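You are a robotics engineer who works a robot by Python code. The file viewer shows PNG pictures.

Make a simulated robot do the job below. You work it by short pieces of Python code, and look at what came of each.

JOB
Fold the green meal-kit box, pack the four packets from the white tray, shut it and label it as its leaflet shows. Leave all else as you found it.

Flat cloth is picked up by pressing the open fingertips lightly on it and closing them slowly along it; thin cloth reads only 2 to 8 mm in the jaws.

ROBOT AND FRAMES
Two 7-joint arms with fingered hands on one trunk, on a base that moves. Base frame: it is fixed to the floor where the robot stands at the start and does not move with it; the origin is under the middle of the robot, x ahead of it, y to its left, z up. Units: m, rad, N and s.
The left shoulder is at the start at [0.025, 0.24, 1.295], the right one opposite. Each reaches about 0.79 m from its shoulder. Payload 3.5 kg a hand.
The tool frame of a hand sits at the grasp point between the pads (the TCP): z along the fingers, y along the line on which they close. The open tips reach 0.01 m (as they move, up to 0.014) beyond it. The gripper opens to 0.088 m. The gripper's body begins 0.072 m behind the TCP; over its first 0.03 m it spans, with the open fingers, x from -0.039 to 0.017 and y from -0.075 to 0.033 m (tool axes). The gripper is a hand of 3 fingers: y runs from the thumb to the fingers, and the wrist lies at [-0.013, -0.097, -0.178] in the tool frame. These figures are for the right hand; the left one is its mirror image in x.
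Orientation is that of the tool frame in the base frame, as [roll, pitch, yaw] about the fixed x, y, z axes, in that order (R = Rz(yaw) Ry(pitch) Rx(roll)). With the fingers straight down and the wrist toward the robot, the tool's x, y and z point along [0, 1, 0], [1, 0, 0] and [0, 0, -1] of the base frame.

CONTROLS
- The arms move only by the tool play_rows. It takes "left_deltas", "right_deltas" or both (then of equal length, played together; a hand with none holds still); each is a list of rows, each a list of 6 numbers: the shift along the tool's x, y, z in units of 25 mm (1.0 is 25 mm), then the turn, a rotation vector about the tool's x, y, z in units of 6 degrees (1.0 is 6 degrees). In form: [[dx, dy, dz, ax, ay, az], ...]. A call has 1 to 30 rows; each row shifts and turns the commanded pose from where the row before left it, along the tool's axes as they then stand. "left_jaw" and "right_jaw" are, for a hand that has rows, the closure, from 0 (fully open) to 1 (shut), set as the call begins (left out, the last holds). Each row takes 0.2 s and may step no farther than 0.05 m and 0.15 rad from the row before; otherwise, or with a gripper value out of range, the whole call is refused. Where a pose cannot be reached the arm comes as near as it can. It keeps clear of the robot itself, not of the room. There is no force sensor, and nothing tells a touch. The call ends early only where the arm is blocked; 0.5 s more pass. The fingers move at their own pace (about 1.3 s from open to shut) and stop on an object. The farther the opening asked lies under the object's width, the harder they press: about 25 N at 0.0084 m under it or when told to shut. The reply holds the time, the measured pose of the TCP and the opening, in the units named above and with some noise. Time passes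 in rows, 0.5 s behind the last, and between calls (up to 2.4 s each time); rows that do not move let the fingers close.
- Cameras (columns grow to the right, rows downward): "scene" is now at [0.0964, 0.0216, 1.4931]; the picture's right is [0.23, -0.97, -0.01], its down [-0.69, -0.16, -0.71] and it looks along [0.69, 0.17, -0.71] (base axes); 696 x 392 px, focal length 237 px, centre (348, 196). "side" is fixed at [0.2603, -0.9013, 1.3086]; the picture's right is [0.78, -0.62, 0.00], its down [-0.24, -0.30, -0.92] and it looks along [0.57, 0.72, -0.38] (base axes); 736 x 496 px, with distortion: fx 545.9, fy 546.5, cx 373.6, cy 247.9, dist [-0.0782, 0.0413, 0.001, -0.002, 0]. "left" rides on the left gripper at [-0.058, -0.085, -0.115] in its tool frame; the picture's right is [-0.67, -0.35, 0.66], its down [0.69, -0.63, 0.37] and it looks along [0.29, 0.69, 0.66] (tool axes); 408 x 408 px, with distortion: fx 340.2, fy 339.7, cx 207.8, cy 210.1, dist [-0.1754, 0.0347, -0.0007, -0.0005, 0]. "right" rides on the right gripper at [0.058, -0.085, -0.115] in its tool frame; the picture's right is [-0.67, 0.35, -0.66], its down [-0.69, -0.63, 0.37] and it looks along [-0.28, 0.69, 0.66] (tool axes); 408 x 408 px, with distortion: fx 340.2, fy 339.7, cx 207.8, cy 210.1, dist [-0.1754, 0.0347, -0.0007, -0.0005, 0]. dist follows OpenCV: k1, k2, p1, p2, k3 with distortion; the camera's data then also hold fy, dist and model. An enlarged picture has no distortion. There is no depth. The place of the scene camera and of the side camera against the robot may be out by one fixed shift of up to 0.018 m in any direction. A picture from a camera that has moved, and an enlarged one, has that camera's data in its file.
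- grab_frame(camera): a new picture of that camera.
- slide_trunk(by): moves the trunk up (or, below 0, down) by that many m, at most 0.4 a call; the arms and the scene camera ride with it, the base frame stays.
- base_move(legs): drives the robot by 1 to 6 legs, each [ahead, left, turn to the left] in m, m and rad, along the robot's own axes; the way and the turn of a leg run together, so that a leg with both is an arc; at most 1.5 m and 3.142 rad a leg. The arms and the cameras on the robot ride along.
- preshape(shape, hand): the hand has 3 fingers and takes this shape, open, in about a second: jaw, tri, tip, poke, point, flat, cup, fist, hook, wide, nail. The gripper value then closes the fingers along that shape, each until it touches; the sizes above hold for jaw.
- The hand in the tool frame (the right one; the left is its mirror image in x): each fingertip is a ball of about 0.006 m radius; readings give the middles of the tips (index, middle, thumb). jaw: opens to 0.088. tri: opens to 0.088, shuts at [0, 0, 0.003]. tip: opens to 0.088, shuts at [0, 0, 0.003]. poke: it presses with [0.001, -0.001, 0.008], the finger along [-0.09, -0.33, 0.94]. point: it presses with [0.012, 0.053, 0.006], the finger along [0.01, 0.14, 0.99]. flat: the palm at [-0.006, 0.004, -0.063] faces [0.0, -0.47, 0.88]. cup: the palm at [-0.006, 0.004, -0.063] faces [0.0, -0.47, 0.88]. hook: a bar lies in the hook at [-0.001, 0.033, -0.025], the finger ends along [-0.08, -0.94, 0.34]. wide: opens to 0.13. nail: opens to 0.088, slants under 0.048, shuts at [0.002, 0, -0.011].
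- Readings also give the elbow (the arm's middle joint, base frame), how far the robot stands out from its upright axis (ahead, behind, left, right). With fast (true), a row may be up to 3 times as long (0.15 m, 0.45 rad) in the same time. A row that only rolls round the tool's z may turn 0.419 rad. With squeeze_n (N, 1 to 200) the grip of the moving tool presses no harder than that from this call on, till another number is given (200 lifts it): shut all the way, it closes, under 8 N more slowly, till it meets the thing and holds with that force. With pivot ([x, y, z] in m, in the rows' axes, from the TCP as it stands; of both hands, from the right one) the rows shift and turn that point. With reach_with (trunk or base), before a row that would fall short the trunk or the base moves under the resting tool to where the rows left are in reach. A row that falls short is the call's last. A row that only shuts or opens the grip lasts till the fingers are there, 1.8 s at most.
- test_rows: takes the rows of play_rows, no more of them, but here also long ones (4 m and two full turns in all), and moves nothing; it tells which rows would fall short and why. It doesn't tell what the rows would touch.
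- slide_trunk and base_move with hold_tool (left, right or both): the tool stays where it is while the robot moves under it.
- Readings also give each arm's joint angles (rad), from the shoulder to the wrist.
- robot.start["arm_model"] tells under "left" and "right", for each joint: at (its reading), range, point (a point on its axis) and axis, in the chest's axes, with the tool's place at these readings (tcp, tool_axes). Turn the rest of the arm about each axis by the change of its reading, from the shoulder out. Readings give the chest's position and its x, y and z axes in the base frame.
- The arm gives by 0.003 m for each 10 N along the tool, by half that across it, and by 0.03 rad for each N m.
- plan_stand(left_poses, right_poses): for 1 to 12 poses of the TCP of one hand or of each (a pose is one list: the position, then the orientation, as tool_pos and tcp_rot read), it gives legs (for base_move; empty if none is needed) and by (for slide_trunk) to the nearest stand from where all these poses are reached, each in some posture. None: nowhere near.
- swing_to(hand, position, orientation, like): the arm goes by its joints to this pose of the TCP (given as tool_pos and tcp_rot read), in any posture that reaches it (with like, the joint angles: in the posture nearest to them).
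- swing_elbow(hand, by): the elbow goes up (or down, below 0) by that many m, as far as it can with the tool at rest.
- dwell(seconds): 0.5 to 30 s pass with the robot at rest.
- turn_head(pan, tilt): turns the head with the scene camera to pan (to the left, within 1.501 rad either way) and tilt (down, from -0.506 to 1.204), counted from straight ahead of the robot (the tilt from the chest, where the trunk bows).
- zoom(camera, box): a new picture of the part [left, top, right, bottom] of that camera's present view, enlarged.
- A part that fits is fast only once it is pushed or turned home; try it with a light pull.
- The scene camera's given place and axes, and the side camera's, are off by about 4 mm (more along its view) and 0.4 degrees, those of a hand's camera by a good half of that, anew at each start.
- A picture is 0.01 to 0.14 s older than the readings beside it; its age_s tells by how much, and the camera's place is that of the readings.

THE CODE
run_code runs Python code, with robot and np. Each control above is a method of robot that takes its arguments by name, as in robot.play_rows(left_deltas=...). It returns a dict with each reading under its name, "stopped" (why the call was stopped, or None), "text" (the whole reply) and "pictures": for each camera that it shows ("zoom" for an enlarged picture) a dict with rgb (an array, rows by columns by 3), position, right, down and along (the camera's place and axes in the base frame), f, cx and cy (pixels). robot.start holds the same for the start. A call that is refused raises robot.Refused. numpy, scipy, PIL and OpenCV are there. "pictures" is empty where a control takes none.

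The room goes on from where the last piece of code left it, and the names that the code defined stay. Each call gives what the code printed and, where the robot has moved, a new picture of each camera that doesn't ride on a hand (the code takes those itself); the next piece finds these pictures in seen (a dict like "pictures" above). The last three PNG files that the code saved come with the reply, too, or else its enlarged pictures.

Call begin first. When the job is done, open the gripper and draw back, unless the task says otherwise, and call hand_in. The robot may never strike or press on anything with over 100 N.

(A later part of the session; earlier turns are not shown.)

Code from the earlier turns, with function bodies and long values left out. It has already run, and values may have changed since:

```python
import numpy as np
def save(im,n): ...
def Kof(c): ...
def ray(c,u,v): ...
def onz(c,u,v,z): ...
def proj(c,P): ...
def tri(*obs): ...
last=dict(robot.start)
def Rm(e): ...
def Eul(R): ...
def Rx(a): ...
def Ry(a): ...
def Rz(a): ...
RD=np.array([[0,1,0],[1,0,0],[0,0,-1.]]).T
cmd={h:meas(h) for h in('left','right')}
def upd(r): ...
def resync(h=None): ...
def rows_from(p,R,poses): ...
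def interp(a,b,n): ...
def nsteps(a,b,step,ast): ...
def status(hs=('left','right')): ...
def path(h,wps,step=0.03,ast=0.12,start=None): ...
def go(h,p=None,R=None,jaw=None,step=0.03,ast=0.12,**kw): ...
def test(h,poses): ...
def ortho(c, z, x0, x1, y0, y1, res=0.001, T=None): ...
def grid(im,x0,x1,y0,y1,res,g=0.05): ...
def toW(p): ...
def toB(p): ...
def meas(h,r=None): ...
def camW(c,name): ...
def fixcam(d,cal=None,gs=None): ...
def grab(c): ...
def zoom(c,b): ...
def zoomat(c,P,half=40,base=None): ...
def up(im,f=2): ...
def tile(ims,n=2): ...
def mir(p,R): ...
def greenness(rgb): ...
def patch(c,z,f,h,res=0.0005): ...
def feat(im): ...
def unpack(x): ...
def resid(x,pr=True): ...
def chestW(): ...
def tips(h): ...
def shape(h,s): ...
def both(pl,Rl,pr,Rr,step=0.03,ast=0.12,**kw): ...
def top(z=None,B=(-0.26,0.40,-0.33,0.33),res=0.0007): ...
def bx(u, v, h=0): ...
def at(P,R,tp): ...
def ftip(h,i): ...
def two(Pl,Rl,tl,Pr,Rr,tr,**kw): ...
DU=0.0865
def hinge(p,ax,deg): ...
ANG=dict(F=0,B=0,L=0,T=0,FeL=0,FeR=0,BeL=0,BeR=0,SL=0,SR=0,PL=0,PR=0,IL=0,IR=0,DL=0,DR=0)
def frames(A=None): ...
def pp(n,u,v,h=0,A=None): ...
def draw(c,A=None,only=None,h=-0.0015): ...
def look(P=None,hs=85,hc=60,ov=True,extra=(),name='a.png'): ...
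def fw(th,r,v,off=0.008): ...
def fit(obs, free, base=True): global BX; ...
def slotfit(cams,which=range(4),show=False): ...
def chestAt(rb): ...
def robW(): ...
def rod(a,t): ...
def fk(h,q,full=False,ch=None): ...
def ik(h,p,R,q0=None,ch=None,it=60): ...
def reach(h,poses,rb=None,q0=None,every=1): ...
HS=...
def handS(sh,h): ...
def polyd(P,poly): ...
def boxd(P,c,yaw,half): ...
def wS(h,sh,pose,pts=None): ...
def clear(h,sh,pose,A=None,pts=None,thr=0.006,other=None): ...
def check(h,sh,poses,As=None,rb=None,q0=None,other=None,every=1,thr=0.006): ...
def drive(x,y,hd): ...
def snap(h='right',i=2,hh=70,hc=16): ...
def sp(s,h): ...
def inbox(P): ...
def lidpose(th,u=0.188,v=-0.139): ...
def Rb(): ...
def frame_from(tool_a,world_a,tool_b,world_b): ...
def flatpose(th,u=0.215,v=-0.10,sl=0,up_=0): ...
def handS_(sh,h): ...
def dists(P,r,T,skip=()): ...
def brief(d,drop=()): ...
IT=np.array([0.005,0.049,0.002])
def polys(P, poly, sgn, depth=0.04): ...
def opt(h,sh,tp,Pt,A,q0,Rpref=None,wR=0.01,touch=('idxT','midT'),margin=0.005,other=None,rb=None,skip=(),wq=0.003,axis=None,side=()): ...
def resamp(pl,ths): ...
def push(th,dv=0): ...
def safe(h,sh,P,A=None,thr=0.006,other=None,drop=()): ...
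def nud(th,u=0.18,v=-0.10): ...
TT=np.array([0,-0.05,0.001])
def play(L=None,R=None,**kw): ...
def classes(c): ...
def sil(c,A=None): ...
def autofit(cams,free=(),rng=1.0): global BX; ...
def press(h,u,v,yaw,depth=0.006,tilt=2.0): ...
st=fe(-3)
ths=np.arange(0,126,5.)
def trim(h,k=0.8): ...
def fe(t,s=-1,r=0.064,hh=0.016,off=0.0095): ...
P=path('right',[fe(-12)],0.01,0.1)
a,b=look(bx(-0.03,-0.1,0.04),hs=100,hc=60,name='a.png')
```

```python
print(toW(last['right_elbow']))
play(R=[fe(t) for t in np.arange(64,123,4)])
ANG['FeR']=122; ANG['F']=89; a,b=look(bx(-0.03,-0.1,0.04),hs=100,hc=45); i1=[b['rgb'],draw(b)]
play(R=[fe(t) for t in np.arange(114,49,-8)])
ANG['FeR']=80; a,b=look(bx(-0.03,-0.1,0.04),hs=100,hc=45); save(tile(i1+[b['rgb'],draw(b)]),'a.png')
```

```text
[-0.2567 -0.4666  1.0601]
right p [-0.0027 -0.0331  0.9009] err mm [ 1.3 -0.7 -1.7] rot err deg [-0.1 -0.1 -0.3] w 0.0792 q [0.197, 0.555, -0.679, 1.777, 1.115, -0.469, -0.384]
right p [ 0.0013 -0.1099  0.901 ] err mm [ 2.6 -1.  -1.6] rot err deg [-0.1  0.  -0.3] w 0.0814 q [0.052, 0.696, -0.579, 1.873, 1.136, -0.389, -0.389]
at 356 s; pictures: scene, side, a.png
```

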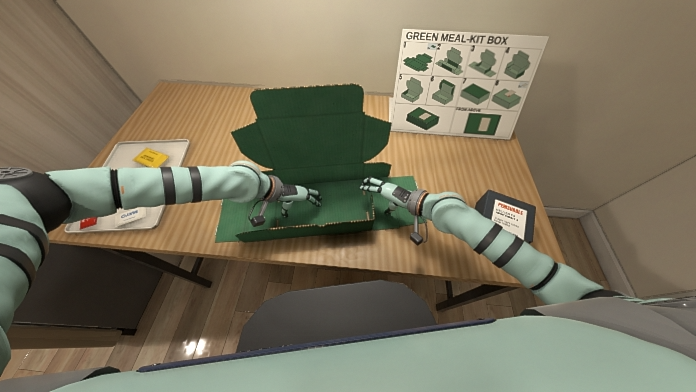

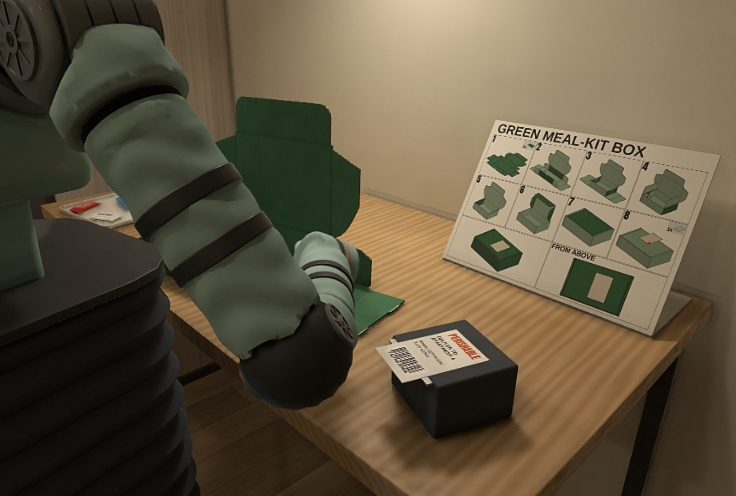

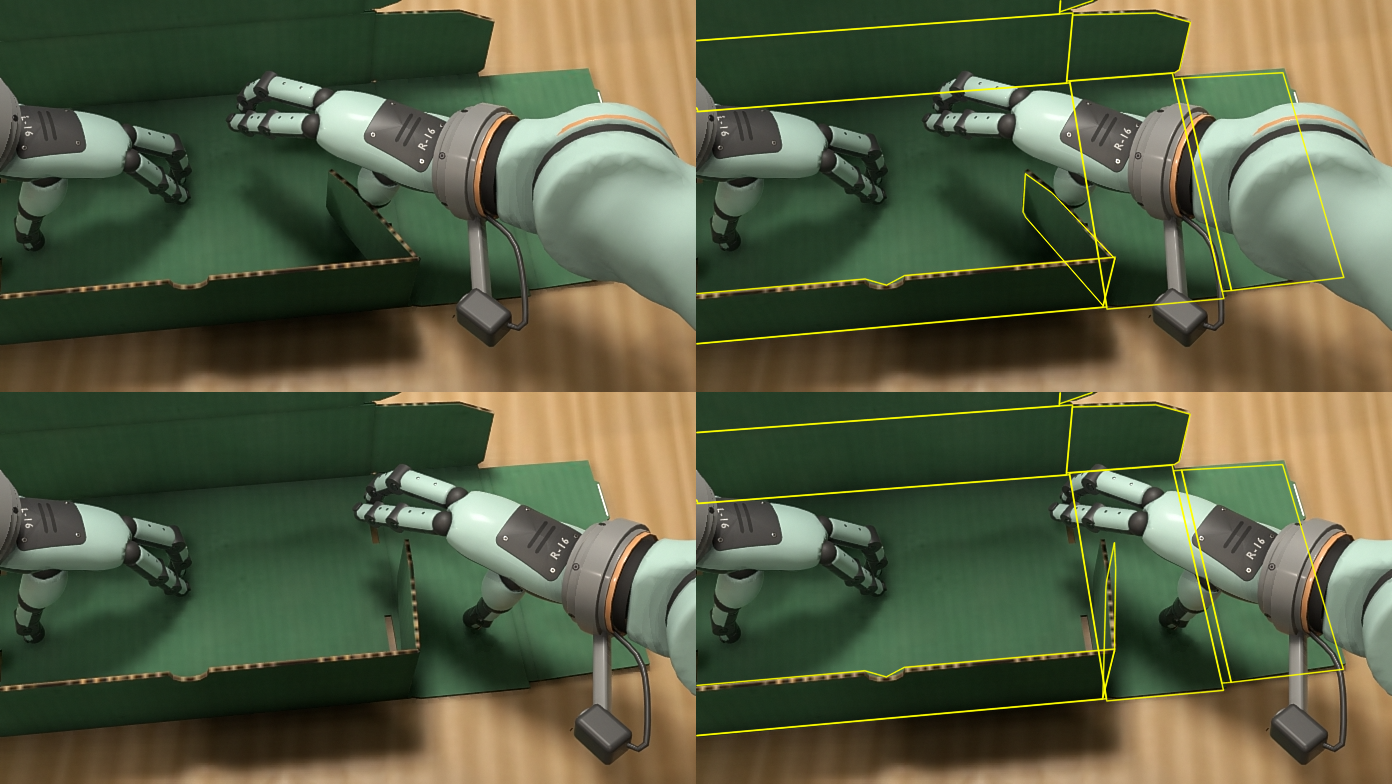

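```python
ANG['FeR']=85
def be(t,s=-1,r=0.064,off=0.0095,B=88):
    n='Be'+('L' if s>0 else 'R'); hh=np.interp(t,[50,110],[0.02,0.04]); R=Rb()@Rz(-s*np.interp(t,[0,70,125],[50,55,65]))@Ry(-np.interp(t,[50,110],[0,14]))@RD
    return at(pp(n,DU+hh,s*(0.13+r),-off,{n:t,'B':B}),R,IT*[-s,1,1])
st=be(-12)
P=path('right',[(cmd['right'][0]+[0,-0.02,0.085],None),(st[0]+[0,-0.035,0.075],st[1]),(st[0]+[0,-0.02,0.04],st[1]),st],0.015,0.1)
safe('right','jaw0',P,thr=0.006)
print('arc'); safe('right','jaw0',[be(t) for t in ths[::2]],[{'BeR':max(t,0),'B':88} for t in ths[::2]],drop=('idxT-BeR',),other=('left','jaw0',cmd['left']),thr=0.005)
```

```text
19 [ 0.5  0.8 -0.6  1.5  1.5 -1.1 -0.1]  idx2-BeR:6 idxT-BeR:6
  20 [ 0.5  0.7 -0.6  1.5  1.4 -1.1 -0.1]  idx1-BeR:4 idx2-BeR:4
  21 [ 0.5  0.7 -0.6  1.5  1.4 -1.1 -0.2]  idx1-BeR:1 idx2-BeR:3
arc
  0 [ 0.5  0.7 -0.6  1.5  1.4 -1.1 -0.1]  idx1-BeR:-9 idx2-BeR:-9
  1 [ 0.4  0.8 -0.6  1.6  1.4 -1.1 -0.1]  idx1-BeR:-8 idx2-BeR:-8
  2 [ 0.4  0.8 -0.6  1.6  1.4 -1.1 -0.1]  idx1-BeR:-7 idx2-BeR:-7
  3 [ 0.4  0.8 -0.6  1.6  1.4 -1.1 -0.1]  idx1-BeR:-5 idx2-BeR:-6
  4 [ 0.4  0.8 -0.6  1.7  1.4 -1.1 -0.1]  idx1-BeR:-4 idx2-BeR:-4
  5 [ 0.3  0.8 -0.6  1.7  1.3 -1.1 -0.1]  idx1-BeR:-2 idx2-BeR:-2
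  6 [ 0.3  0.8 -0.6  1.8  1.3 -1.  -0.1]  idx1-BeR:0 idx2-BeR:0
  7 [ 0.3  0.8 -0.6  1.8  1.3 -1.  -0.1]  idx1-BeR:3 idx2-BeR:1
  8 [ 0.3  0.8 -0.6  1.8  1.3 -1.  -0.2]  idx2-BeR:2
  9 [ 0.3  0.8 -0.6  1.8  1.4 -0.9 -0.3]  idx2-BeR:3 mid2-BeR:3 midT-BeR:3
  10 [ 0.3  0.7 -0.6  1.8  1.4 -0.9 -0.3]  idx2-BeR:4 mid2-BeR:0 midT-BeR:0
  11 [ 0.3  0.7 -0.6  1.7  1.5 -0.9 -0.4]  mid2-BeR:-2 midT-BeR:-2
  12 [ 0.3  0.7 -0.6  1.7  1.5 -0.9 -0.4]  mid1-BeR:4 mid2-BeR:-5 midT-BeR:-5
at 356 s; pictures: none, as the robot has not moved
```

```python
def tipj(j,i,h='right'):
    t=(1-j)*np.array(HS['jaw0'][i][3])+j*np.array(HS['jaw1'][i][3]); return t*[(-1 if h=='left' else 1),1,1]
def earplan(h,s,j=0.4,q=None):
    n='Be'+('L' if s>0 else 'R'); tp=tipj(j,0,h); pl=[]; oh='left' if h=='right' else 'right'
    for t in(0,20,40,60,80,100,122):
        hh=np.interp(t,[50,110],[0.018,0.035]); A={n:t,'B':88}
        Pt=pp(n,DU+hh,s*(0.13+0.064),-0.0095,A); Rp=Rb()@Rz(-s*np.interp(t,[0,70,125],[45,60,75]))@Ry(-np.interp(t,[0,110],[-12,18]))@RD
        if q is None: q=ik(h,*at(Pt,Rp,tp))[0]
        q,ps,pts,e=opt(h,j,tp,Pt,A,q,Rpref=Rp,wR=0.008,side=[(n,1,('idx','mid'))],other=(oh,'jaw0',cmd[oh]),margin=0.006); pl.append((t,q,ps))
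        print(t,np.round(q,1),round(e,4),np.round(Rb().T@ps[1][:,1],2),np.round(Rb().T@ps[1][:,2],2),brief(clear(h,j,ps,A,pts,0.003)))
    Rf=resamp(pl,None)
    def f(t,tp=tp):
        hh=np.interp(t,[50,110],[0.018,0.035]); return at(pp(n,DU+hh,s*(0.13+0.064),-0.0095,{n:t,'B':88}),Rf(np.clip(t,0,122)),tp)
    return f
be=earplan('right',-1)
```

```text
0 [ 0.5  0.6 -0.5  1.4  1.3 -1.4  0.1] 0.0 [ 0.69  0.69 -0.21] [-0.15 -0.15 -0.98] idx1-BeR:2 idx2-BeR:2 idxT-BeR:0
20 [ 0.5  0.6 -0.4  1.5  1.3 -1.5  0.1] 0.0001 [ 0.67  0.72 -0.17] [-0.18 -0.07 -0.98] idx1-BeR:2 idx2-BeR:1 idxT-BeR:0
40 [ 0.4  0.5 -0.3  1.5  1.5 -1.4 -0. ] 0.0001 [ 0.65  0.76 -0.06] [-0.19  0.08 -0.98] idx1-BeR:3 idx2-BeR:1 idxT-BeR:0
60 [ 0.3  0.5 -0.3  1.5  1.6 -1.4 -0.3] 0.0001 [0.6  0.79 0.11] [-0.12  0.22 -0.97] idx2-BeR:0 idxT-BeR:0
80 [ 0.2  0.5 -0.3  1.6  1.6 -1.3 -0.5] 0.0001 [0.5  0.83 0.22] [-0.03  0.28 -0.96] idx2-BeR:0 idxT-BeR:0
100 [ 0.1  0.4 -0.3  1.7  1.5 -1.1 -0.5] 0.0001 [0.53 0.79 0.32] [ 0.08  0.33 -0.94] idx2-BeR:1 idxT-BeR:0 mid2-BeR:1 midT-BeR:1
122 [ 0.1  0.4 -0.3  1.7  1.4 -1.  -0.4] 0.0007 [0.66 0.64 0.39] [ 0.1   0.43 -0.9 ] thbT-FeR:3 idx2-BeR:2 idxT-BeR:0 mid2-BeR:-2 midT-BeR:-2
at 356 s; pictures: none, as the robot has not moved
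```

```python
go('right',cmd['right'][0]+[0,-0.02,0.085],jaw=0.4); print(last['right_fingertips'])
st=be(-12)
P=path('right',[(st[0]+[0,-0.035,0.075],st[1]),(st[0]+[0,-0.02,0.04],st[1]),st],0.015,0.1)
safe('right',0.4,P,thr=0.004)
play(R=P); print(last['right_fingertips']); play(R=[be(t) for t in np.arange(-8,61,4)])
ANG['BeR']=60; a,b=look(bx(0.03,-0.1,0.04),hs=100,hc=55); save(tile([b['rgb'],draw(b)]),'a.png')
```

```text
right p [ 0.0016 -0.1287  0.9855] err mm [ 3.   0.1 -2.1] rot err deg [-0.2  0.1 -0.3] w 0.0516 q [0.023, 0.775, -0.405, 2.124, 1.121, -0.635, -0.105]
[[0.0052, 0.0332, 0.0044], [-0.0091, 0.033, 0.0031], [0.0004, -0.0298, 0.0025]]
right p [ 0.1152 -0.1588  0.8841] err mm [ 1.1 -0.1 -2.1] rot err deg [-0.1  0.  -0. ] w 0.0537 q [0.665, 0.67, -0.744, 1.381, 1.351, -1.267, 0.171]
[[0.0055, 0.0315, 0.004], [-0.0091, 0.033, 0.0031], [-0.0009, -0.0333, 0.0029]]
right p [ 0.0437 -0.1552  0.8788] err mm [ 0.9 -2.  -1.5] rot err deg [-0.2  0.  -0.5] w 0.0522 q [0.36, 0.73, -0.562, 1.562, 1.651, -1.056, -0.262]
at 368 s; pictures: scene, side, a.png
```

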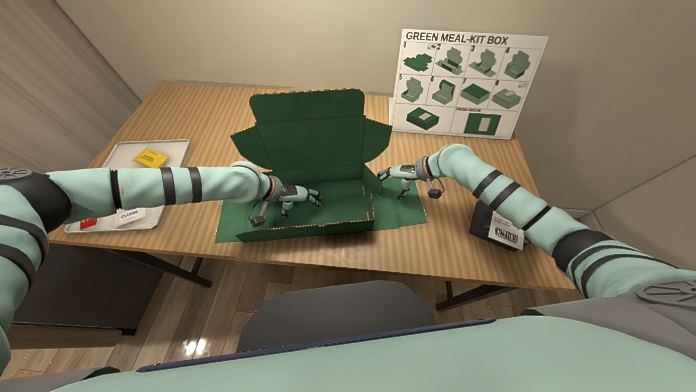

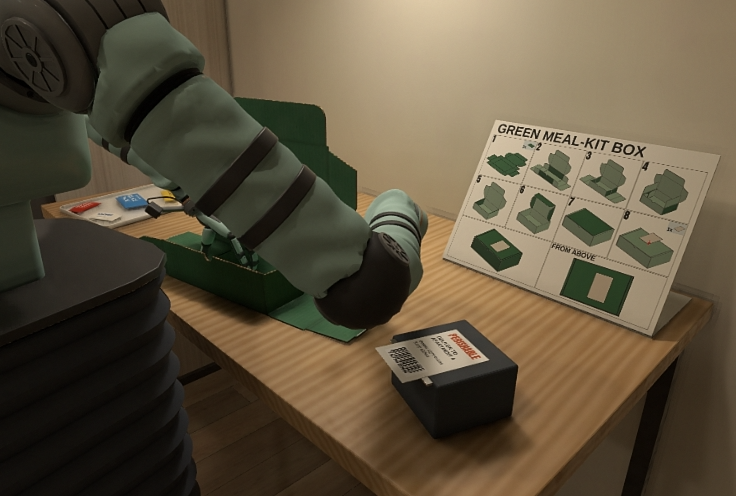

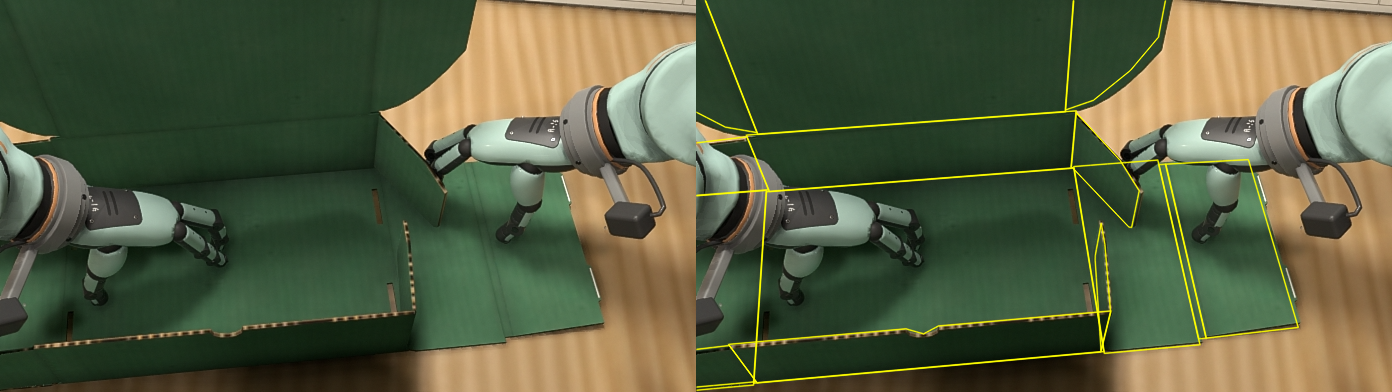

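```python
b=zoomat('scene',bx(0,0,0.08),90); autofit([b],['B'],0.5)
play(R=[be(t) for t in np.arange(64,121,4)])
ANG['BeR']=120; a,b=look(bx(0.03,-0.1,0.04),hs=100,hc=45); i1=[b['rgb'],draw(b)]
play(R=[be(t) for t in np.arange(112,49,-8)])
ANG['BeR']=85; a,b=look(bx(0.03,-0.1,0.04),hs=100,hc=45); save(tile(i1+[b['rgb'],draw(b)]),'a.png')
```

```text
BX [-0.0131  0.0371 10.6724] {'B': 90.3} 2194
right p [ 0.0232 -0.0895  0.8853] err mm [ 1.3 -1.  -0.7] rot err deg [-0.2 -0.  -0.1] w 0.0521 q [0.183, 0.555, -0.485, 1.674, 1.442, -0.759, -0.367]
right p [ 0.0494 -0.1558  0.8796] err mm [ 2.2  0.2 -0.6] rot err deg [-0.1  0.1  0.1] w 0.0532 q [0.398, 0.744, -0.597, 1.545, 1.646, -1.059, -0.225]
at 378 s; pictures: scene, side, a.png
```

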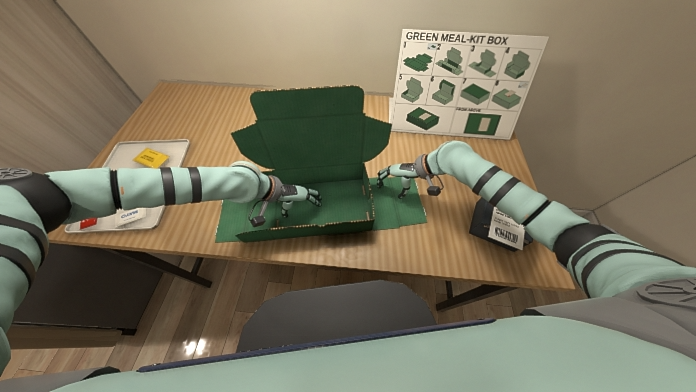

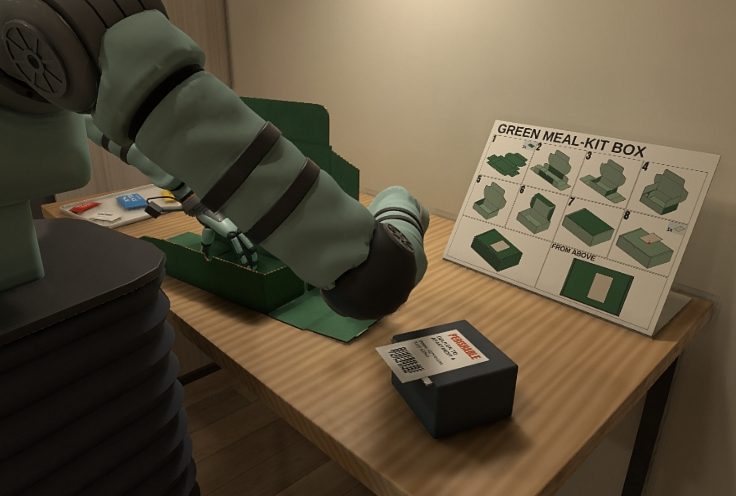

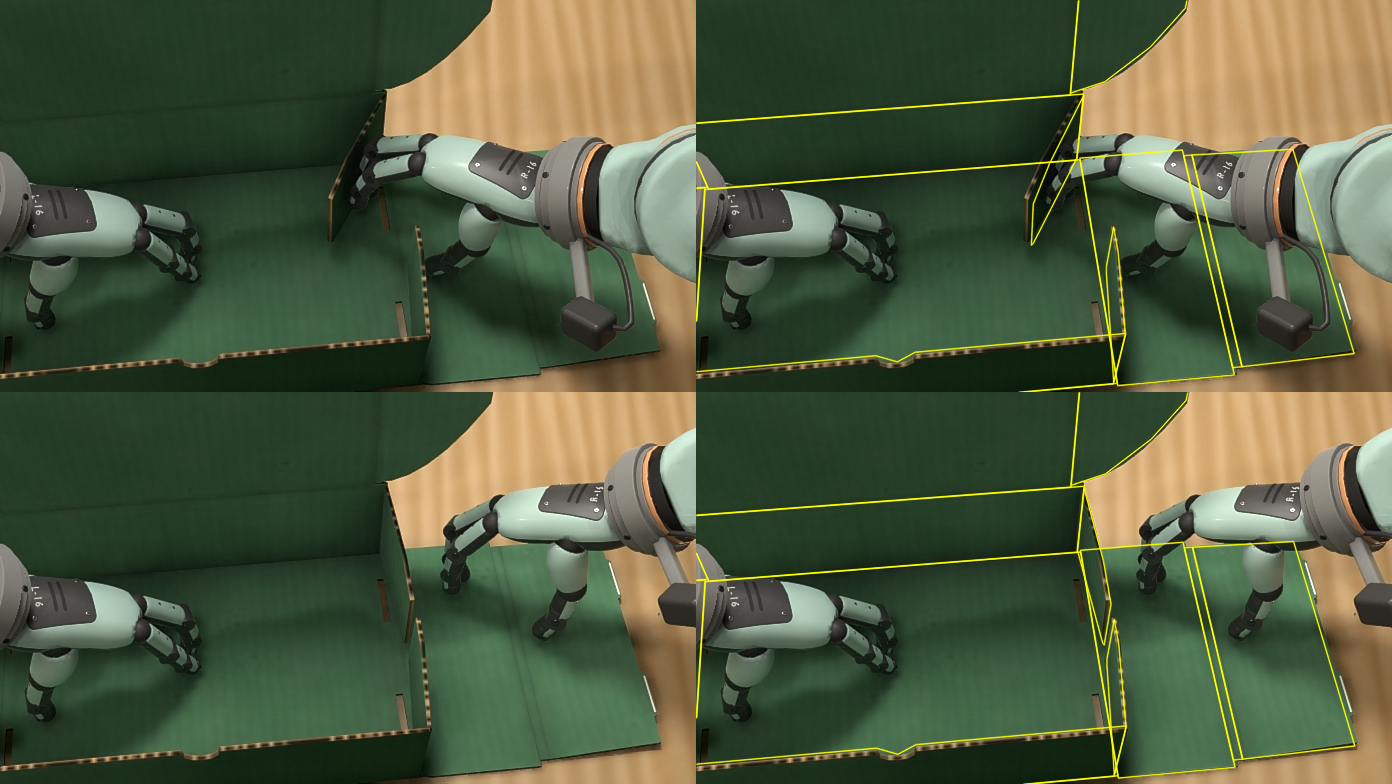

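```python
ANG['BeR']=87; ANG['B']=88
hr=(bx(-0.005,-0.04,0.0035),Rb()@Rz(70)@Ry(-2)@RD); print(brief(clear('right','jaw0',hr,thr=0.012),('-0','table')))
both(cmd['left'][0]+[0,0,0.10],None,cmd['right'][0]+[0,0,0.09],None,step=0.02)
st=fe(-12,1)
P=path('left',[(st[0]+[0,0,0.085],st[1])],0.02,0.1); safe('left','jaw0',P,thr=0.005)
play(L=P); print(toW(last['left_elbow']))
press('right',-0.005,-0.04,70)
b=zoomat('scene',bx(0,0,0.08),90); autofit([b],['B'],0.5); save(tile([b['rgb'],draw(b)]),'a.png')
safe('left','jaw0',[fe(t,1) for t in ths[::3]],[{'FeL':max(t,0),'F':90} for t in ths[::3]],drop=('thb',),other=('right','jaw0',cmd['right']),thr=0.006)
print(test('left',[fe(t,1) for t in np.arange(-10,125,6)]))
```

```text
left p [-0.0334  0.0924  0.9638] err mm [ 2.3  1.3 -1.2] rot err deg [-0.1 -0.3  0.3] w 0.0868 q [1.19, 0.949, -1.55, 1.876, 1.536, -0.569, 0.005]
right p [ 0.0459 -0.156   0.9678] err mm [-1.2 -0.1 -2.4] rot err deg [-0.  -0.1  0.1] w 0.0532 q [0.459, 0.89, -0.555, 1.782, 1.707, -1.175, 0.038]
left p [-0.1132  0.1921  0.9857] err mm [ 1.1  1.3 -1.9] rot err deg [-0.3 -0.2  0.5] w 0.0868 q [-0.129, 1.058, -0.538, 2.328, 0.089, -0.501, 0.983]
[-0.5104  0.4189  1.1326]
right p [-0.0094 -0.0043  0.8701] err mm [ 1.2 -1.1  5.1] rot err deg [ 0.3 -0.3 -0.2] w 0.0818 q [0.559, 0.476, -0.88, 1.6, 1.203, -1.065, -0.049]
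[[ 0.0056  0.0464  0.0021]
 [-0.0097  0.049   0.0025]
 [-0.0011 -0.0514  0.0006]] [0.8699 0.8696 0.8674]
BX [-0.0125  0.036  10.7891] {'B': 89.0} 2272
every row is in reach
left fingertips at the last pose, as now bent (base frame): [[0.673, -0.002, 0.923], [0.683, 0.009, 0.924], [0.609, 0.055, 0.874]]
at 389 s; pictures: scene, side, a.png
```

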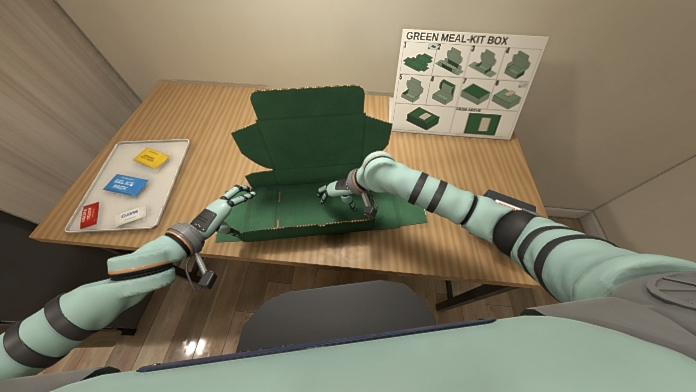

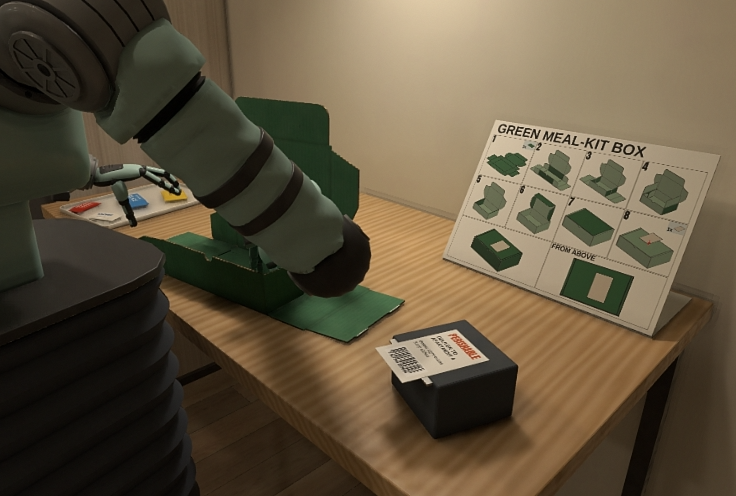

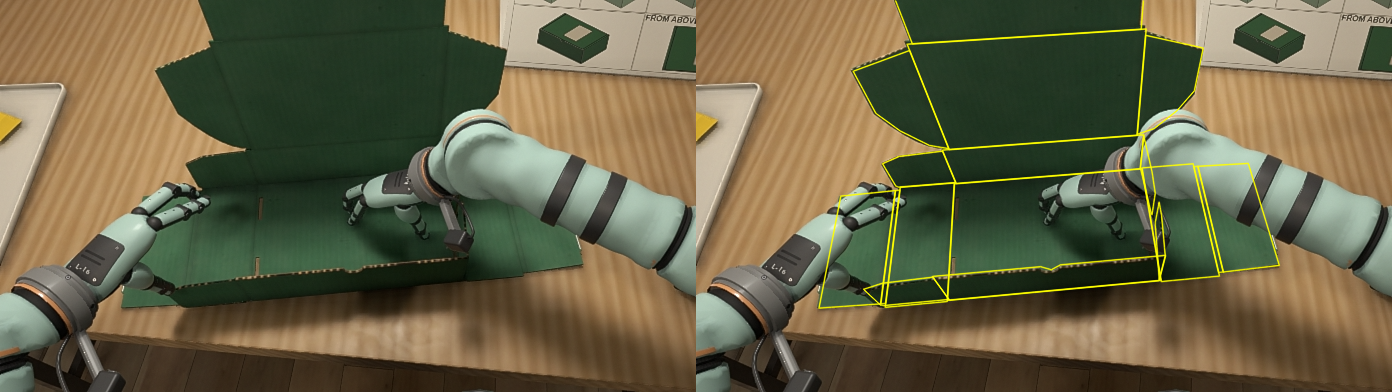

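```python
st=fe(-12,1)
play(L=path('left',[st],0.015,0.1)); play(L=[fe(t,1) for t in np.arange(-8,61,4)])
ANG['FeL']=60; b=zoomat('scene',bx(-0.03,0.1,0.04),55); i1=[b['rgb'],draw(b)]
b=zoomat('scene',bx(0,0,0.08),90); autofit([b],['B'],0.5)
save(tile(i1),'a.png')
```

```text
left p [-0.1122  0.1931  0.9   ] err mm [ 1.8  3.7 -2.6] rot err deg [-0.3 -0.1  0.1] w 0.0868 q [-0.171, 0.867, -0.59, 2.054, -0.105, -0.267, 0.859]
left p [-0.0438  0.1692  0.8995] err mm [ 2.6  1.4 -3.1] rot err deg [-0.4 -0.2  0.5] w 0.082 q [0.407, 1.018, -1.049, 1.768, -0.009, 0.093, 0.838]
BX [-0.0125  0.0352 11.0308] {'B': 88.9} 2439
at 396 s; pictures: scene, side, a.png
```

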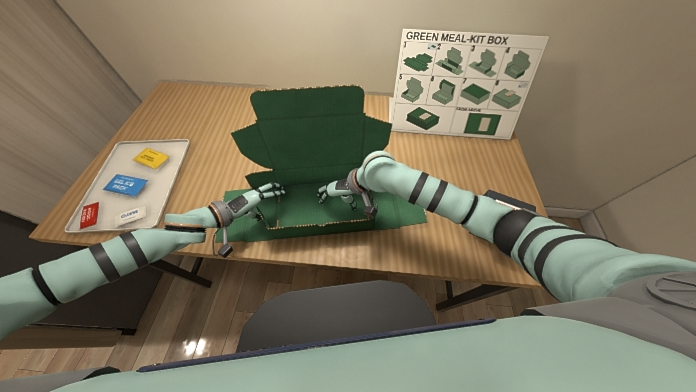

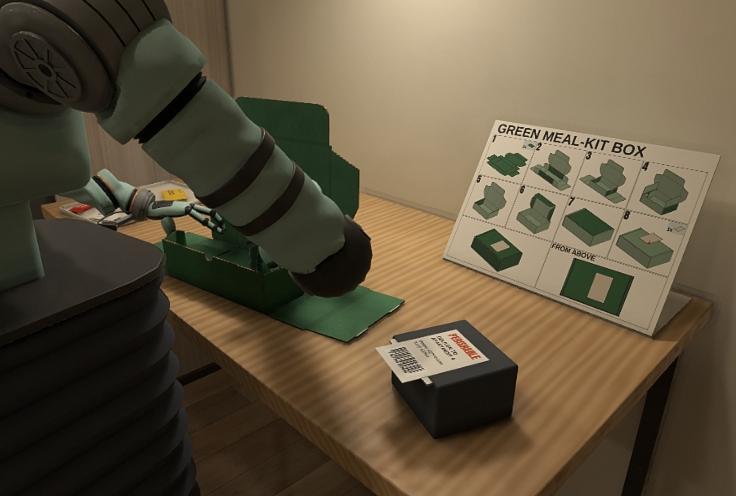

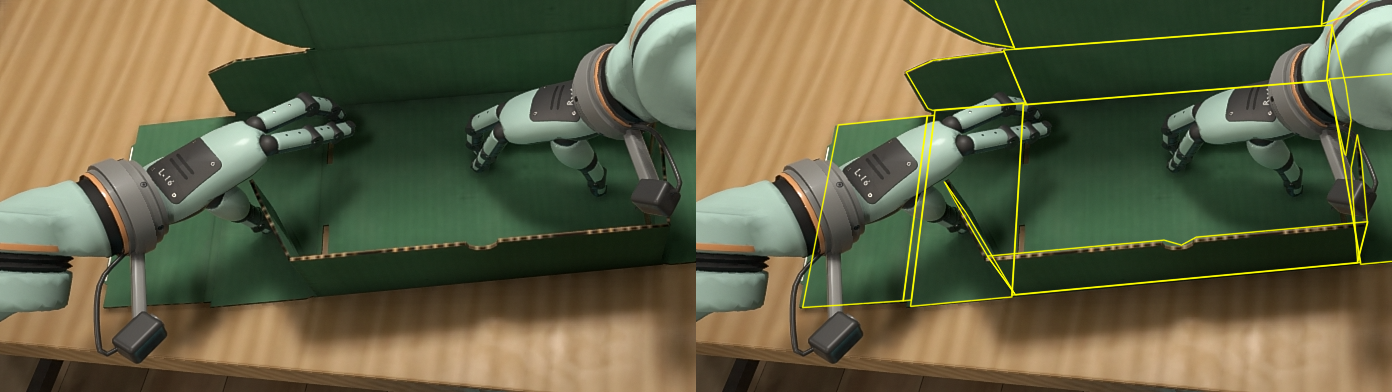

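```python
play(L=[fe(t,1) for t in np.arange(64,123,4)])
ANG['FeL']=122; b=zoomat('scene',bx(-0.03,0.1,0.04),45); i1=[b['rgb'],draw(b)]
play(L=[fe(t,1) for t in np.arange(114,49,-8)])
ANG['FeL']=85; b=zoomat('scene',bx(-0.03,0.1,0.04),45); save(tile(i1+[b['rgb'],draw(b)]),'a.png')
go('left',cmd['left'][0]+[0,0.02,0.085],jaw=0.4); print(toW(last['left_elbow']))
upd(robot.swing_elbow(hand='left',by=-0.09)); status(); print(toW(last['left_elbow']))
be=earplan('left',1)
```

```text
left p [-0.026   0.1075  0.8989] err mm [ 2.7  3.9 -3.7] rot err deg [-0.5 -0.4  0.2] w 0.077 q [0.518, 0.894, -1.145, 1.749, 0.009, -0.009, 0.862]
left p [-0.0506  0.1785  0.9006] err mm [ 3.7  2.9 -2. ] rot err deg [-0.3 -0.2  0.3] w 0.0869 q [0.319, 1.018, -0.969, 1.81, 0.017, 0.03, 0.82]
left p [-0.0552  0.1991  0.9836] err mm [-0.8  3.4 -4. ] rot err deg [-0.2 -0.   0.2] w 0.0503 q [0.408, 1.26, -0.96, 2.044, 0.15, -0.047, 0.929]
[-0.4114  0.4591  1.2014]
left p [-0.0564  0.199   0.9827] err mm [-2.1  3.3 -4.9] rot err deg [-0.4 -0.1  0.1] w 0.0526 q [0.065, 0.937, -0.424, 2.023, 1.492, -0.501, -0.428]
right p [-0.0081 -0.0042  0.8708] err mm [ 2.6 -1.1  5.8] rot err deg [-0.3 -0.3 -0.4] w 0.0777 q [0.552, 0.468, -0.864, 1.599, 1.203, -1.086, -0.051]
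[-0.4575  0.41    1.109 ]
0 [ 0.6  0.7 -0.6  1.4  1.4 -1.4  0. ] 0.0 [ 0.69 -0.69 -0.21] [-0.15  0.14 -0.98] idx1-BeL:3 idx2-BeL:2 idxT-BeL:0
20 [ 0.5  0.6 -0.4  1.4  1.4 -1.4 -0. ] 0.0001 [ 0.67 -0.72 -0.17] [-0.18  0.07 -0.98] idx1-BeL:2 idx2-BeL:1 idxT-BeL:0
40 [ 0.4  0.6 -0.3  1.4  1.6 -1.5 -0.2] 0.0001 [ 0.65 -0.76 -0.06] [-0.18 -0.09 -0.98] idx1-BeL:3 idx2-BeL:1 idxT-BeL:0
60 [ 0.3  0.5 -0.2  1.4  1.7 -1.4 -0.4] 0.0001 [ 0.59 -0.8   0.12] [-0.11 -0.23 -0.97] idx2-BeL:0 idxT-BeL:0
80 [ 0.3  0.5 -0.2  1.5  1.7 -1.4 -0.5] 0.0001 [ 0.5  -0.84  0.22] [-0.04 -0.28 -0.96] idx2-BeL:0 idxT-BeL:0
100 [ 0.2  0.5 -0.2  1.6  1.6 -1.2 -0.6] 0.0001 [ 0.53 -0.79  0.32] [ 0.08 -0.33 -0.94] idx2-BeL:1 idxT-BeL:0 mid2-BeL:1 midT-BeL:1
122 [ 0.1  0.4 -0.2  1.6  1.5 -1.1 -0.5] 0.0006 [ 0.66 -0.64  0.39] [ 0.12 -0.42 -0.9 ] idx2-BeL:2 idxT-BeL:0 mid1-BeL:3 mid2-BeL:-2 midT-BeL:-2
at 408 s; pictures: scene, side, a.png
```

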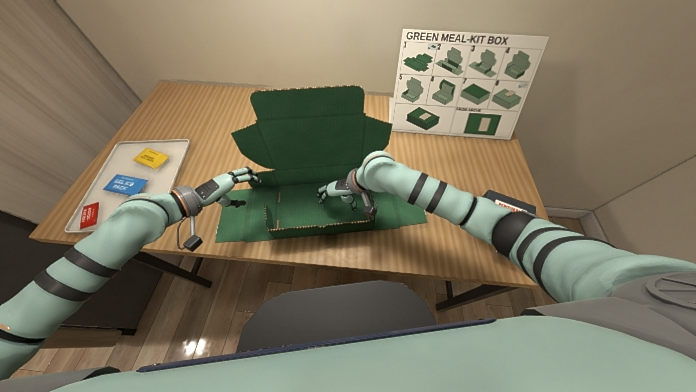

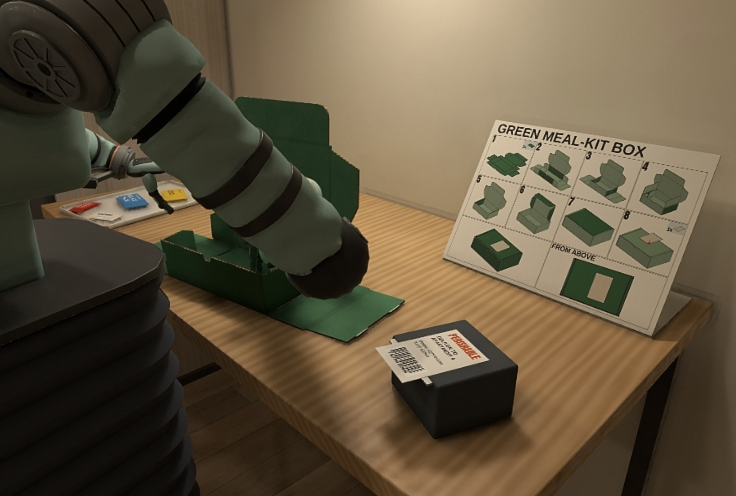

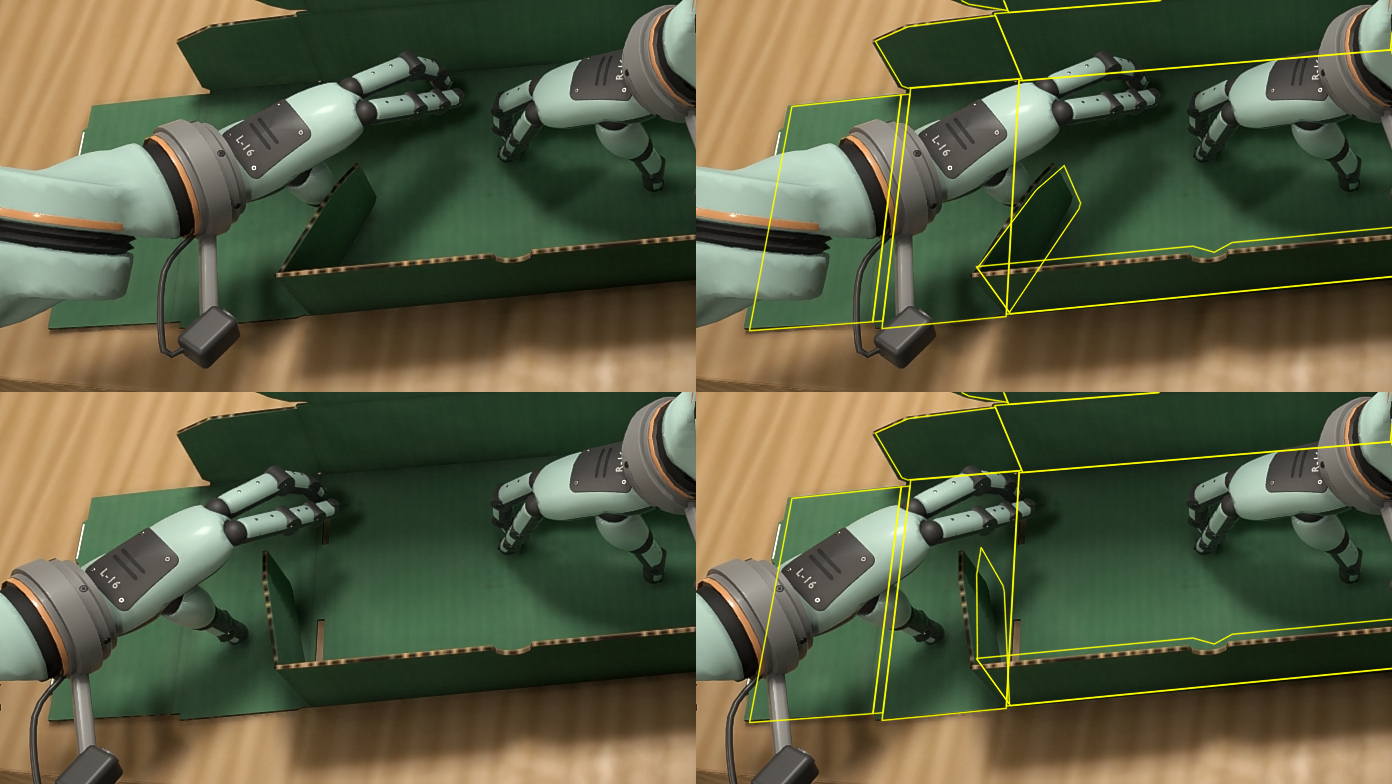

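```python
cmd['left']=(cmd['left'][0]+np.array([1,3,-3.3])/1000,cmd['left'][1])
ANG['F']=85; ANG['FeL']=78
go('left',*fe(50,1),jaw=0,step=0.015); play(L=[fe(t,1) for t in np.arange(58,124,5)]); play(L=[fe(t,1) for t in np.arange(114,49,-8)])
go('left',cmd['left'][0]+[0,0.02,0.085],jaw=0.4)
ANG['FeL']=84; b=zoomat('scene',bx(-0.03,0.1,0.04),45); i1=[b['rgb'],draw(b)]
st=be(-12)
P=path('left',[(st[0]+[0,0.035,0.075],st[1]),(st[0]+[0,0.02,0.04],st[1]),st],0.015,0.1)
safe('left',0.4,P,thr=0.003)
play(L=P); play(L=[be(t) for t in np.arange(-8,61,4)])
ANG['BeL']=60; b=zoomat('scene',bx(0.03,0.1,0.04),45); save(tile(i1+[b['rgb'],draw(b)]),'a.png')
```

```text
left p [-0.0529  0.1765  0.9019] err mm [ 1.4  0.9 -0.7] rot err deg [-0.3 -0.2  0.2] w 0.0879 q [0.052, 0.768, -0.524, 1.817, 1.597, -0.421, -0.784]
left p [-0.0278  0.1006  0.9019] err mm [ 1.7  0.2 -0.7] rot err deg [-0.3 -0.2  0.2] w 0.0816 q [0.197, 0.637, -0.648, 1.759, 1.445, -0.478, -0.654]
left p [-0.0537  0.1755  0.9009] err mm [ 0.6 -0.1 -1.7] rot err deg [-0.3 -0.2  0.2] w 0.0877 q [0.061, 0.784, -0.552, 1.822, 1.578, -0.389, -0.77]
left p [-0.0523  0.191   0.9881] err mm [ 2.1 -4.6  0.5] rot err deg [-0.3 -0.2  0.2] w 0.0535 q [0.089, 0.942, -0.447, 2.04, 1.415, -0.494, -0.342]
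  4 [ 0.4  1.  -0.5  1.8  1.5 -1.  -0. ]  mid1-DL:1 mid2-DL:1
  5 [ 0.5  1.  -0.6  1.8  1.5 -1.1 -0. ]  mid1-DL:-1 mid2-DL:-2
  6 [ 0.5  0.9 -0.6  1.7  1.5 -1.1  0. ]  idx1-DL:2 idx2-DL:2
left p [0.0358 0.2638 0.8865] err mm [ 1.1 -0.8  0.3] rot err deg [-0.2 -0.2  0.2] w 0.0519 q [0.721, 0.764, -0.833, 1.323, 1.496, -1.169, 0.021]
left p [-0.0288  0.2321  0.8795] err mm [ 0.7 -1.1 -0.6] rot err deg [-0.2  0.   0.6] w 0.0514 q [0.421, 0.822, -0.634, 1.47, 1.861, -1.019, -0.449]
at 428 s; pictures: scene, side, a.png
```

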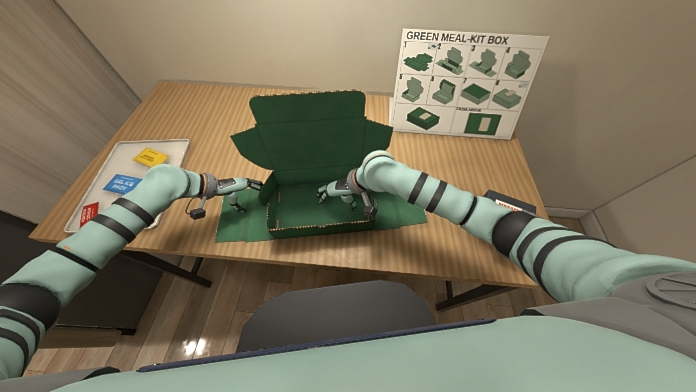

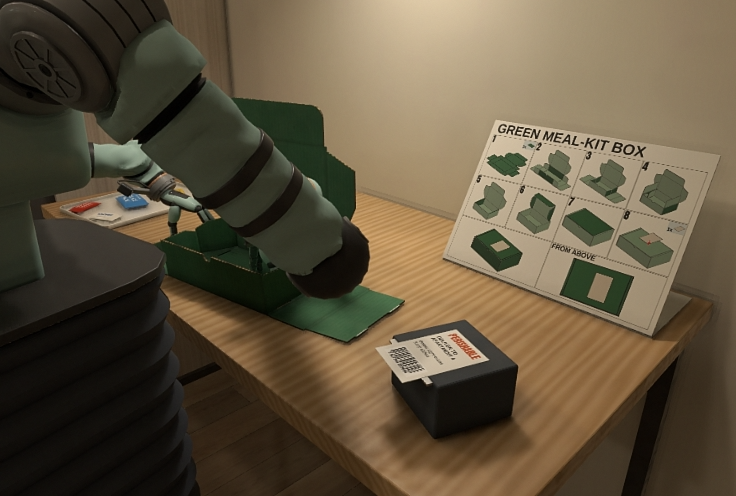

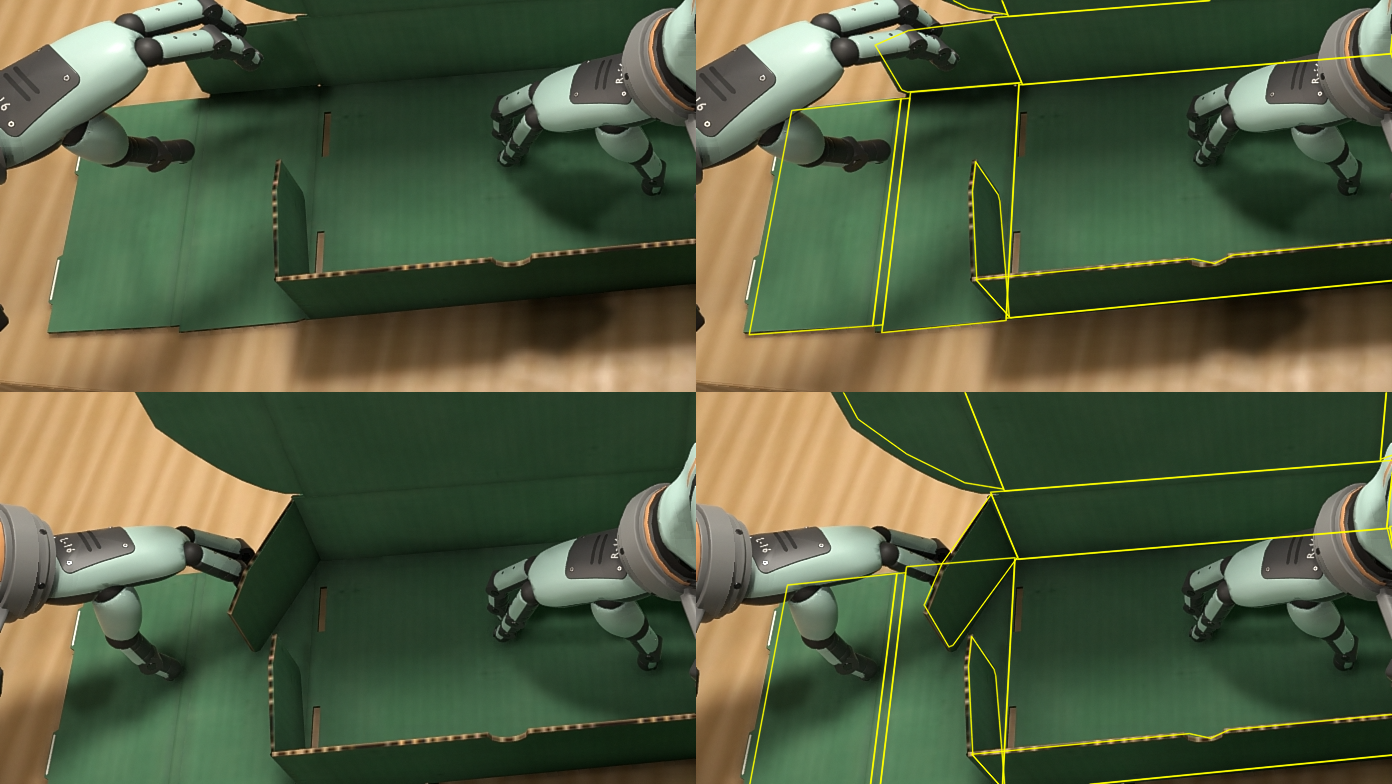

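```python
play(L=[be(t) for t in np.arange(64,121,4)])
play(L=[be(t) for t in np.arange(112,49,-8)])
go('left',cmd['left'][0]+[-0.02,0.02,0.085])
ANG['BeL']=86; b=zoomat('scene',bx(0,0,0.08),90); autofit([b],['B'],0.5); b2=zoomat('scene',bx(0.0,0.1,0.04),45); save(tile([b['rgb'],draw(b),b2['rgb'],draw(b2)]),'a.png')
```

```text
left p [-0.0234  0.1638  0.8876] err mm [ 2.9 -1.1  1.5] rot err deg [-0.2 -0.2  0.4] w 0.0514 q [0.227, 0.688, -0.543, 1.634, 1.66, -0.695, -0.532]
left p [-0.0261  0.2355  0.8807] err mm [ 1.7 -1.5  0.7] rot err deg [-0.3 -0.1  0.4] w 0.0514 q [0.443, 0.834, -0.658, 1.47, 1.841, -1.026, -0.4]
left p [-0.0475  0.2564  0.9638] err mm [ 0.3 -0.5 -1.2] rot err deg [-0.1 -0.1  0.4] w 0.0514 q [0.442, 1.051, -0.595, 1.717, 1.937, -1.087, -0.229]
BX [-0.013   0.0362 10.8539] {'B': 87.7} 2369
at 439 s; pictures: scene, side, a.png
```

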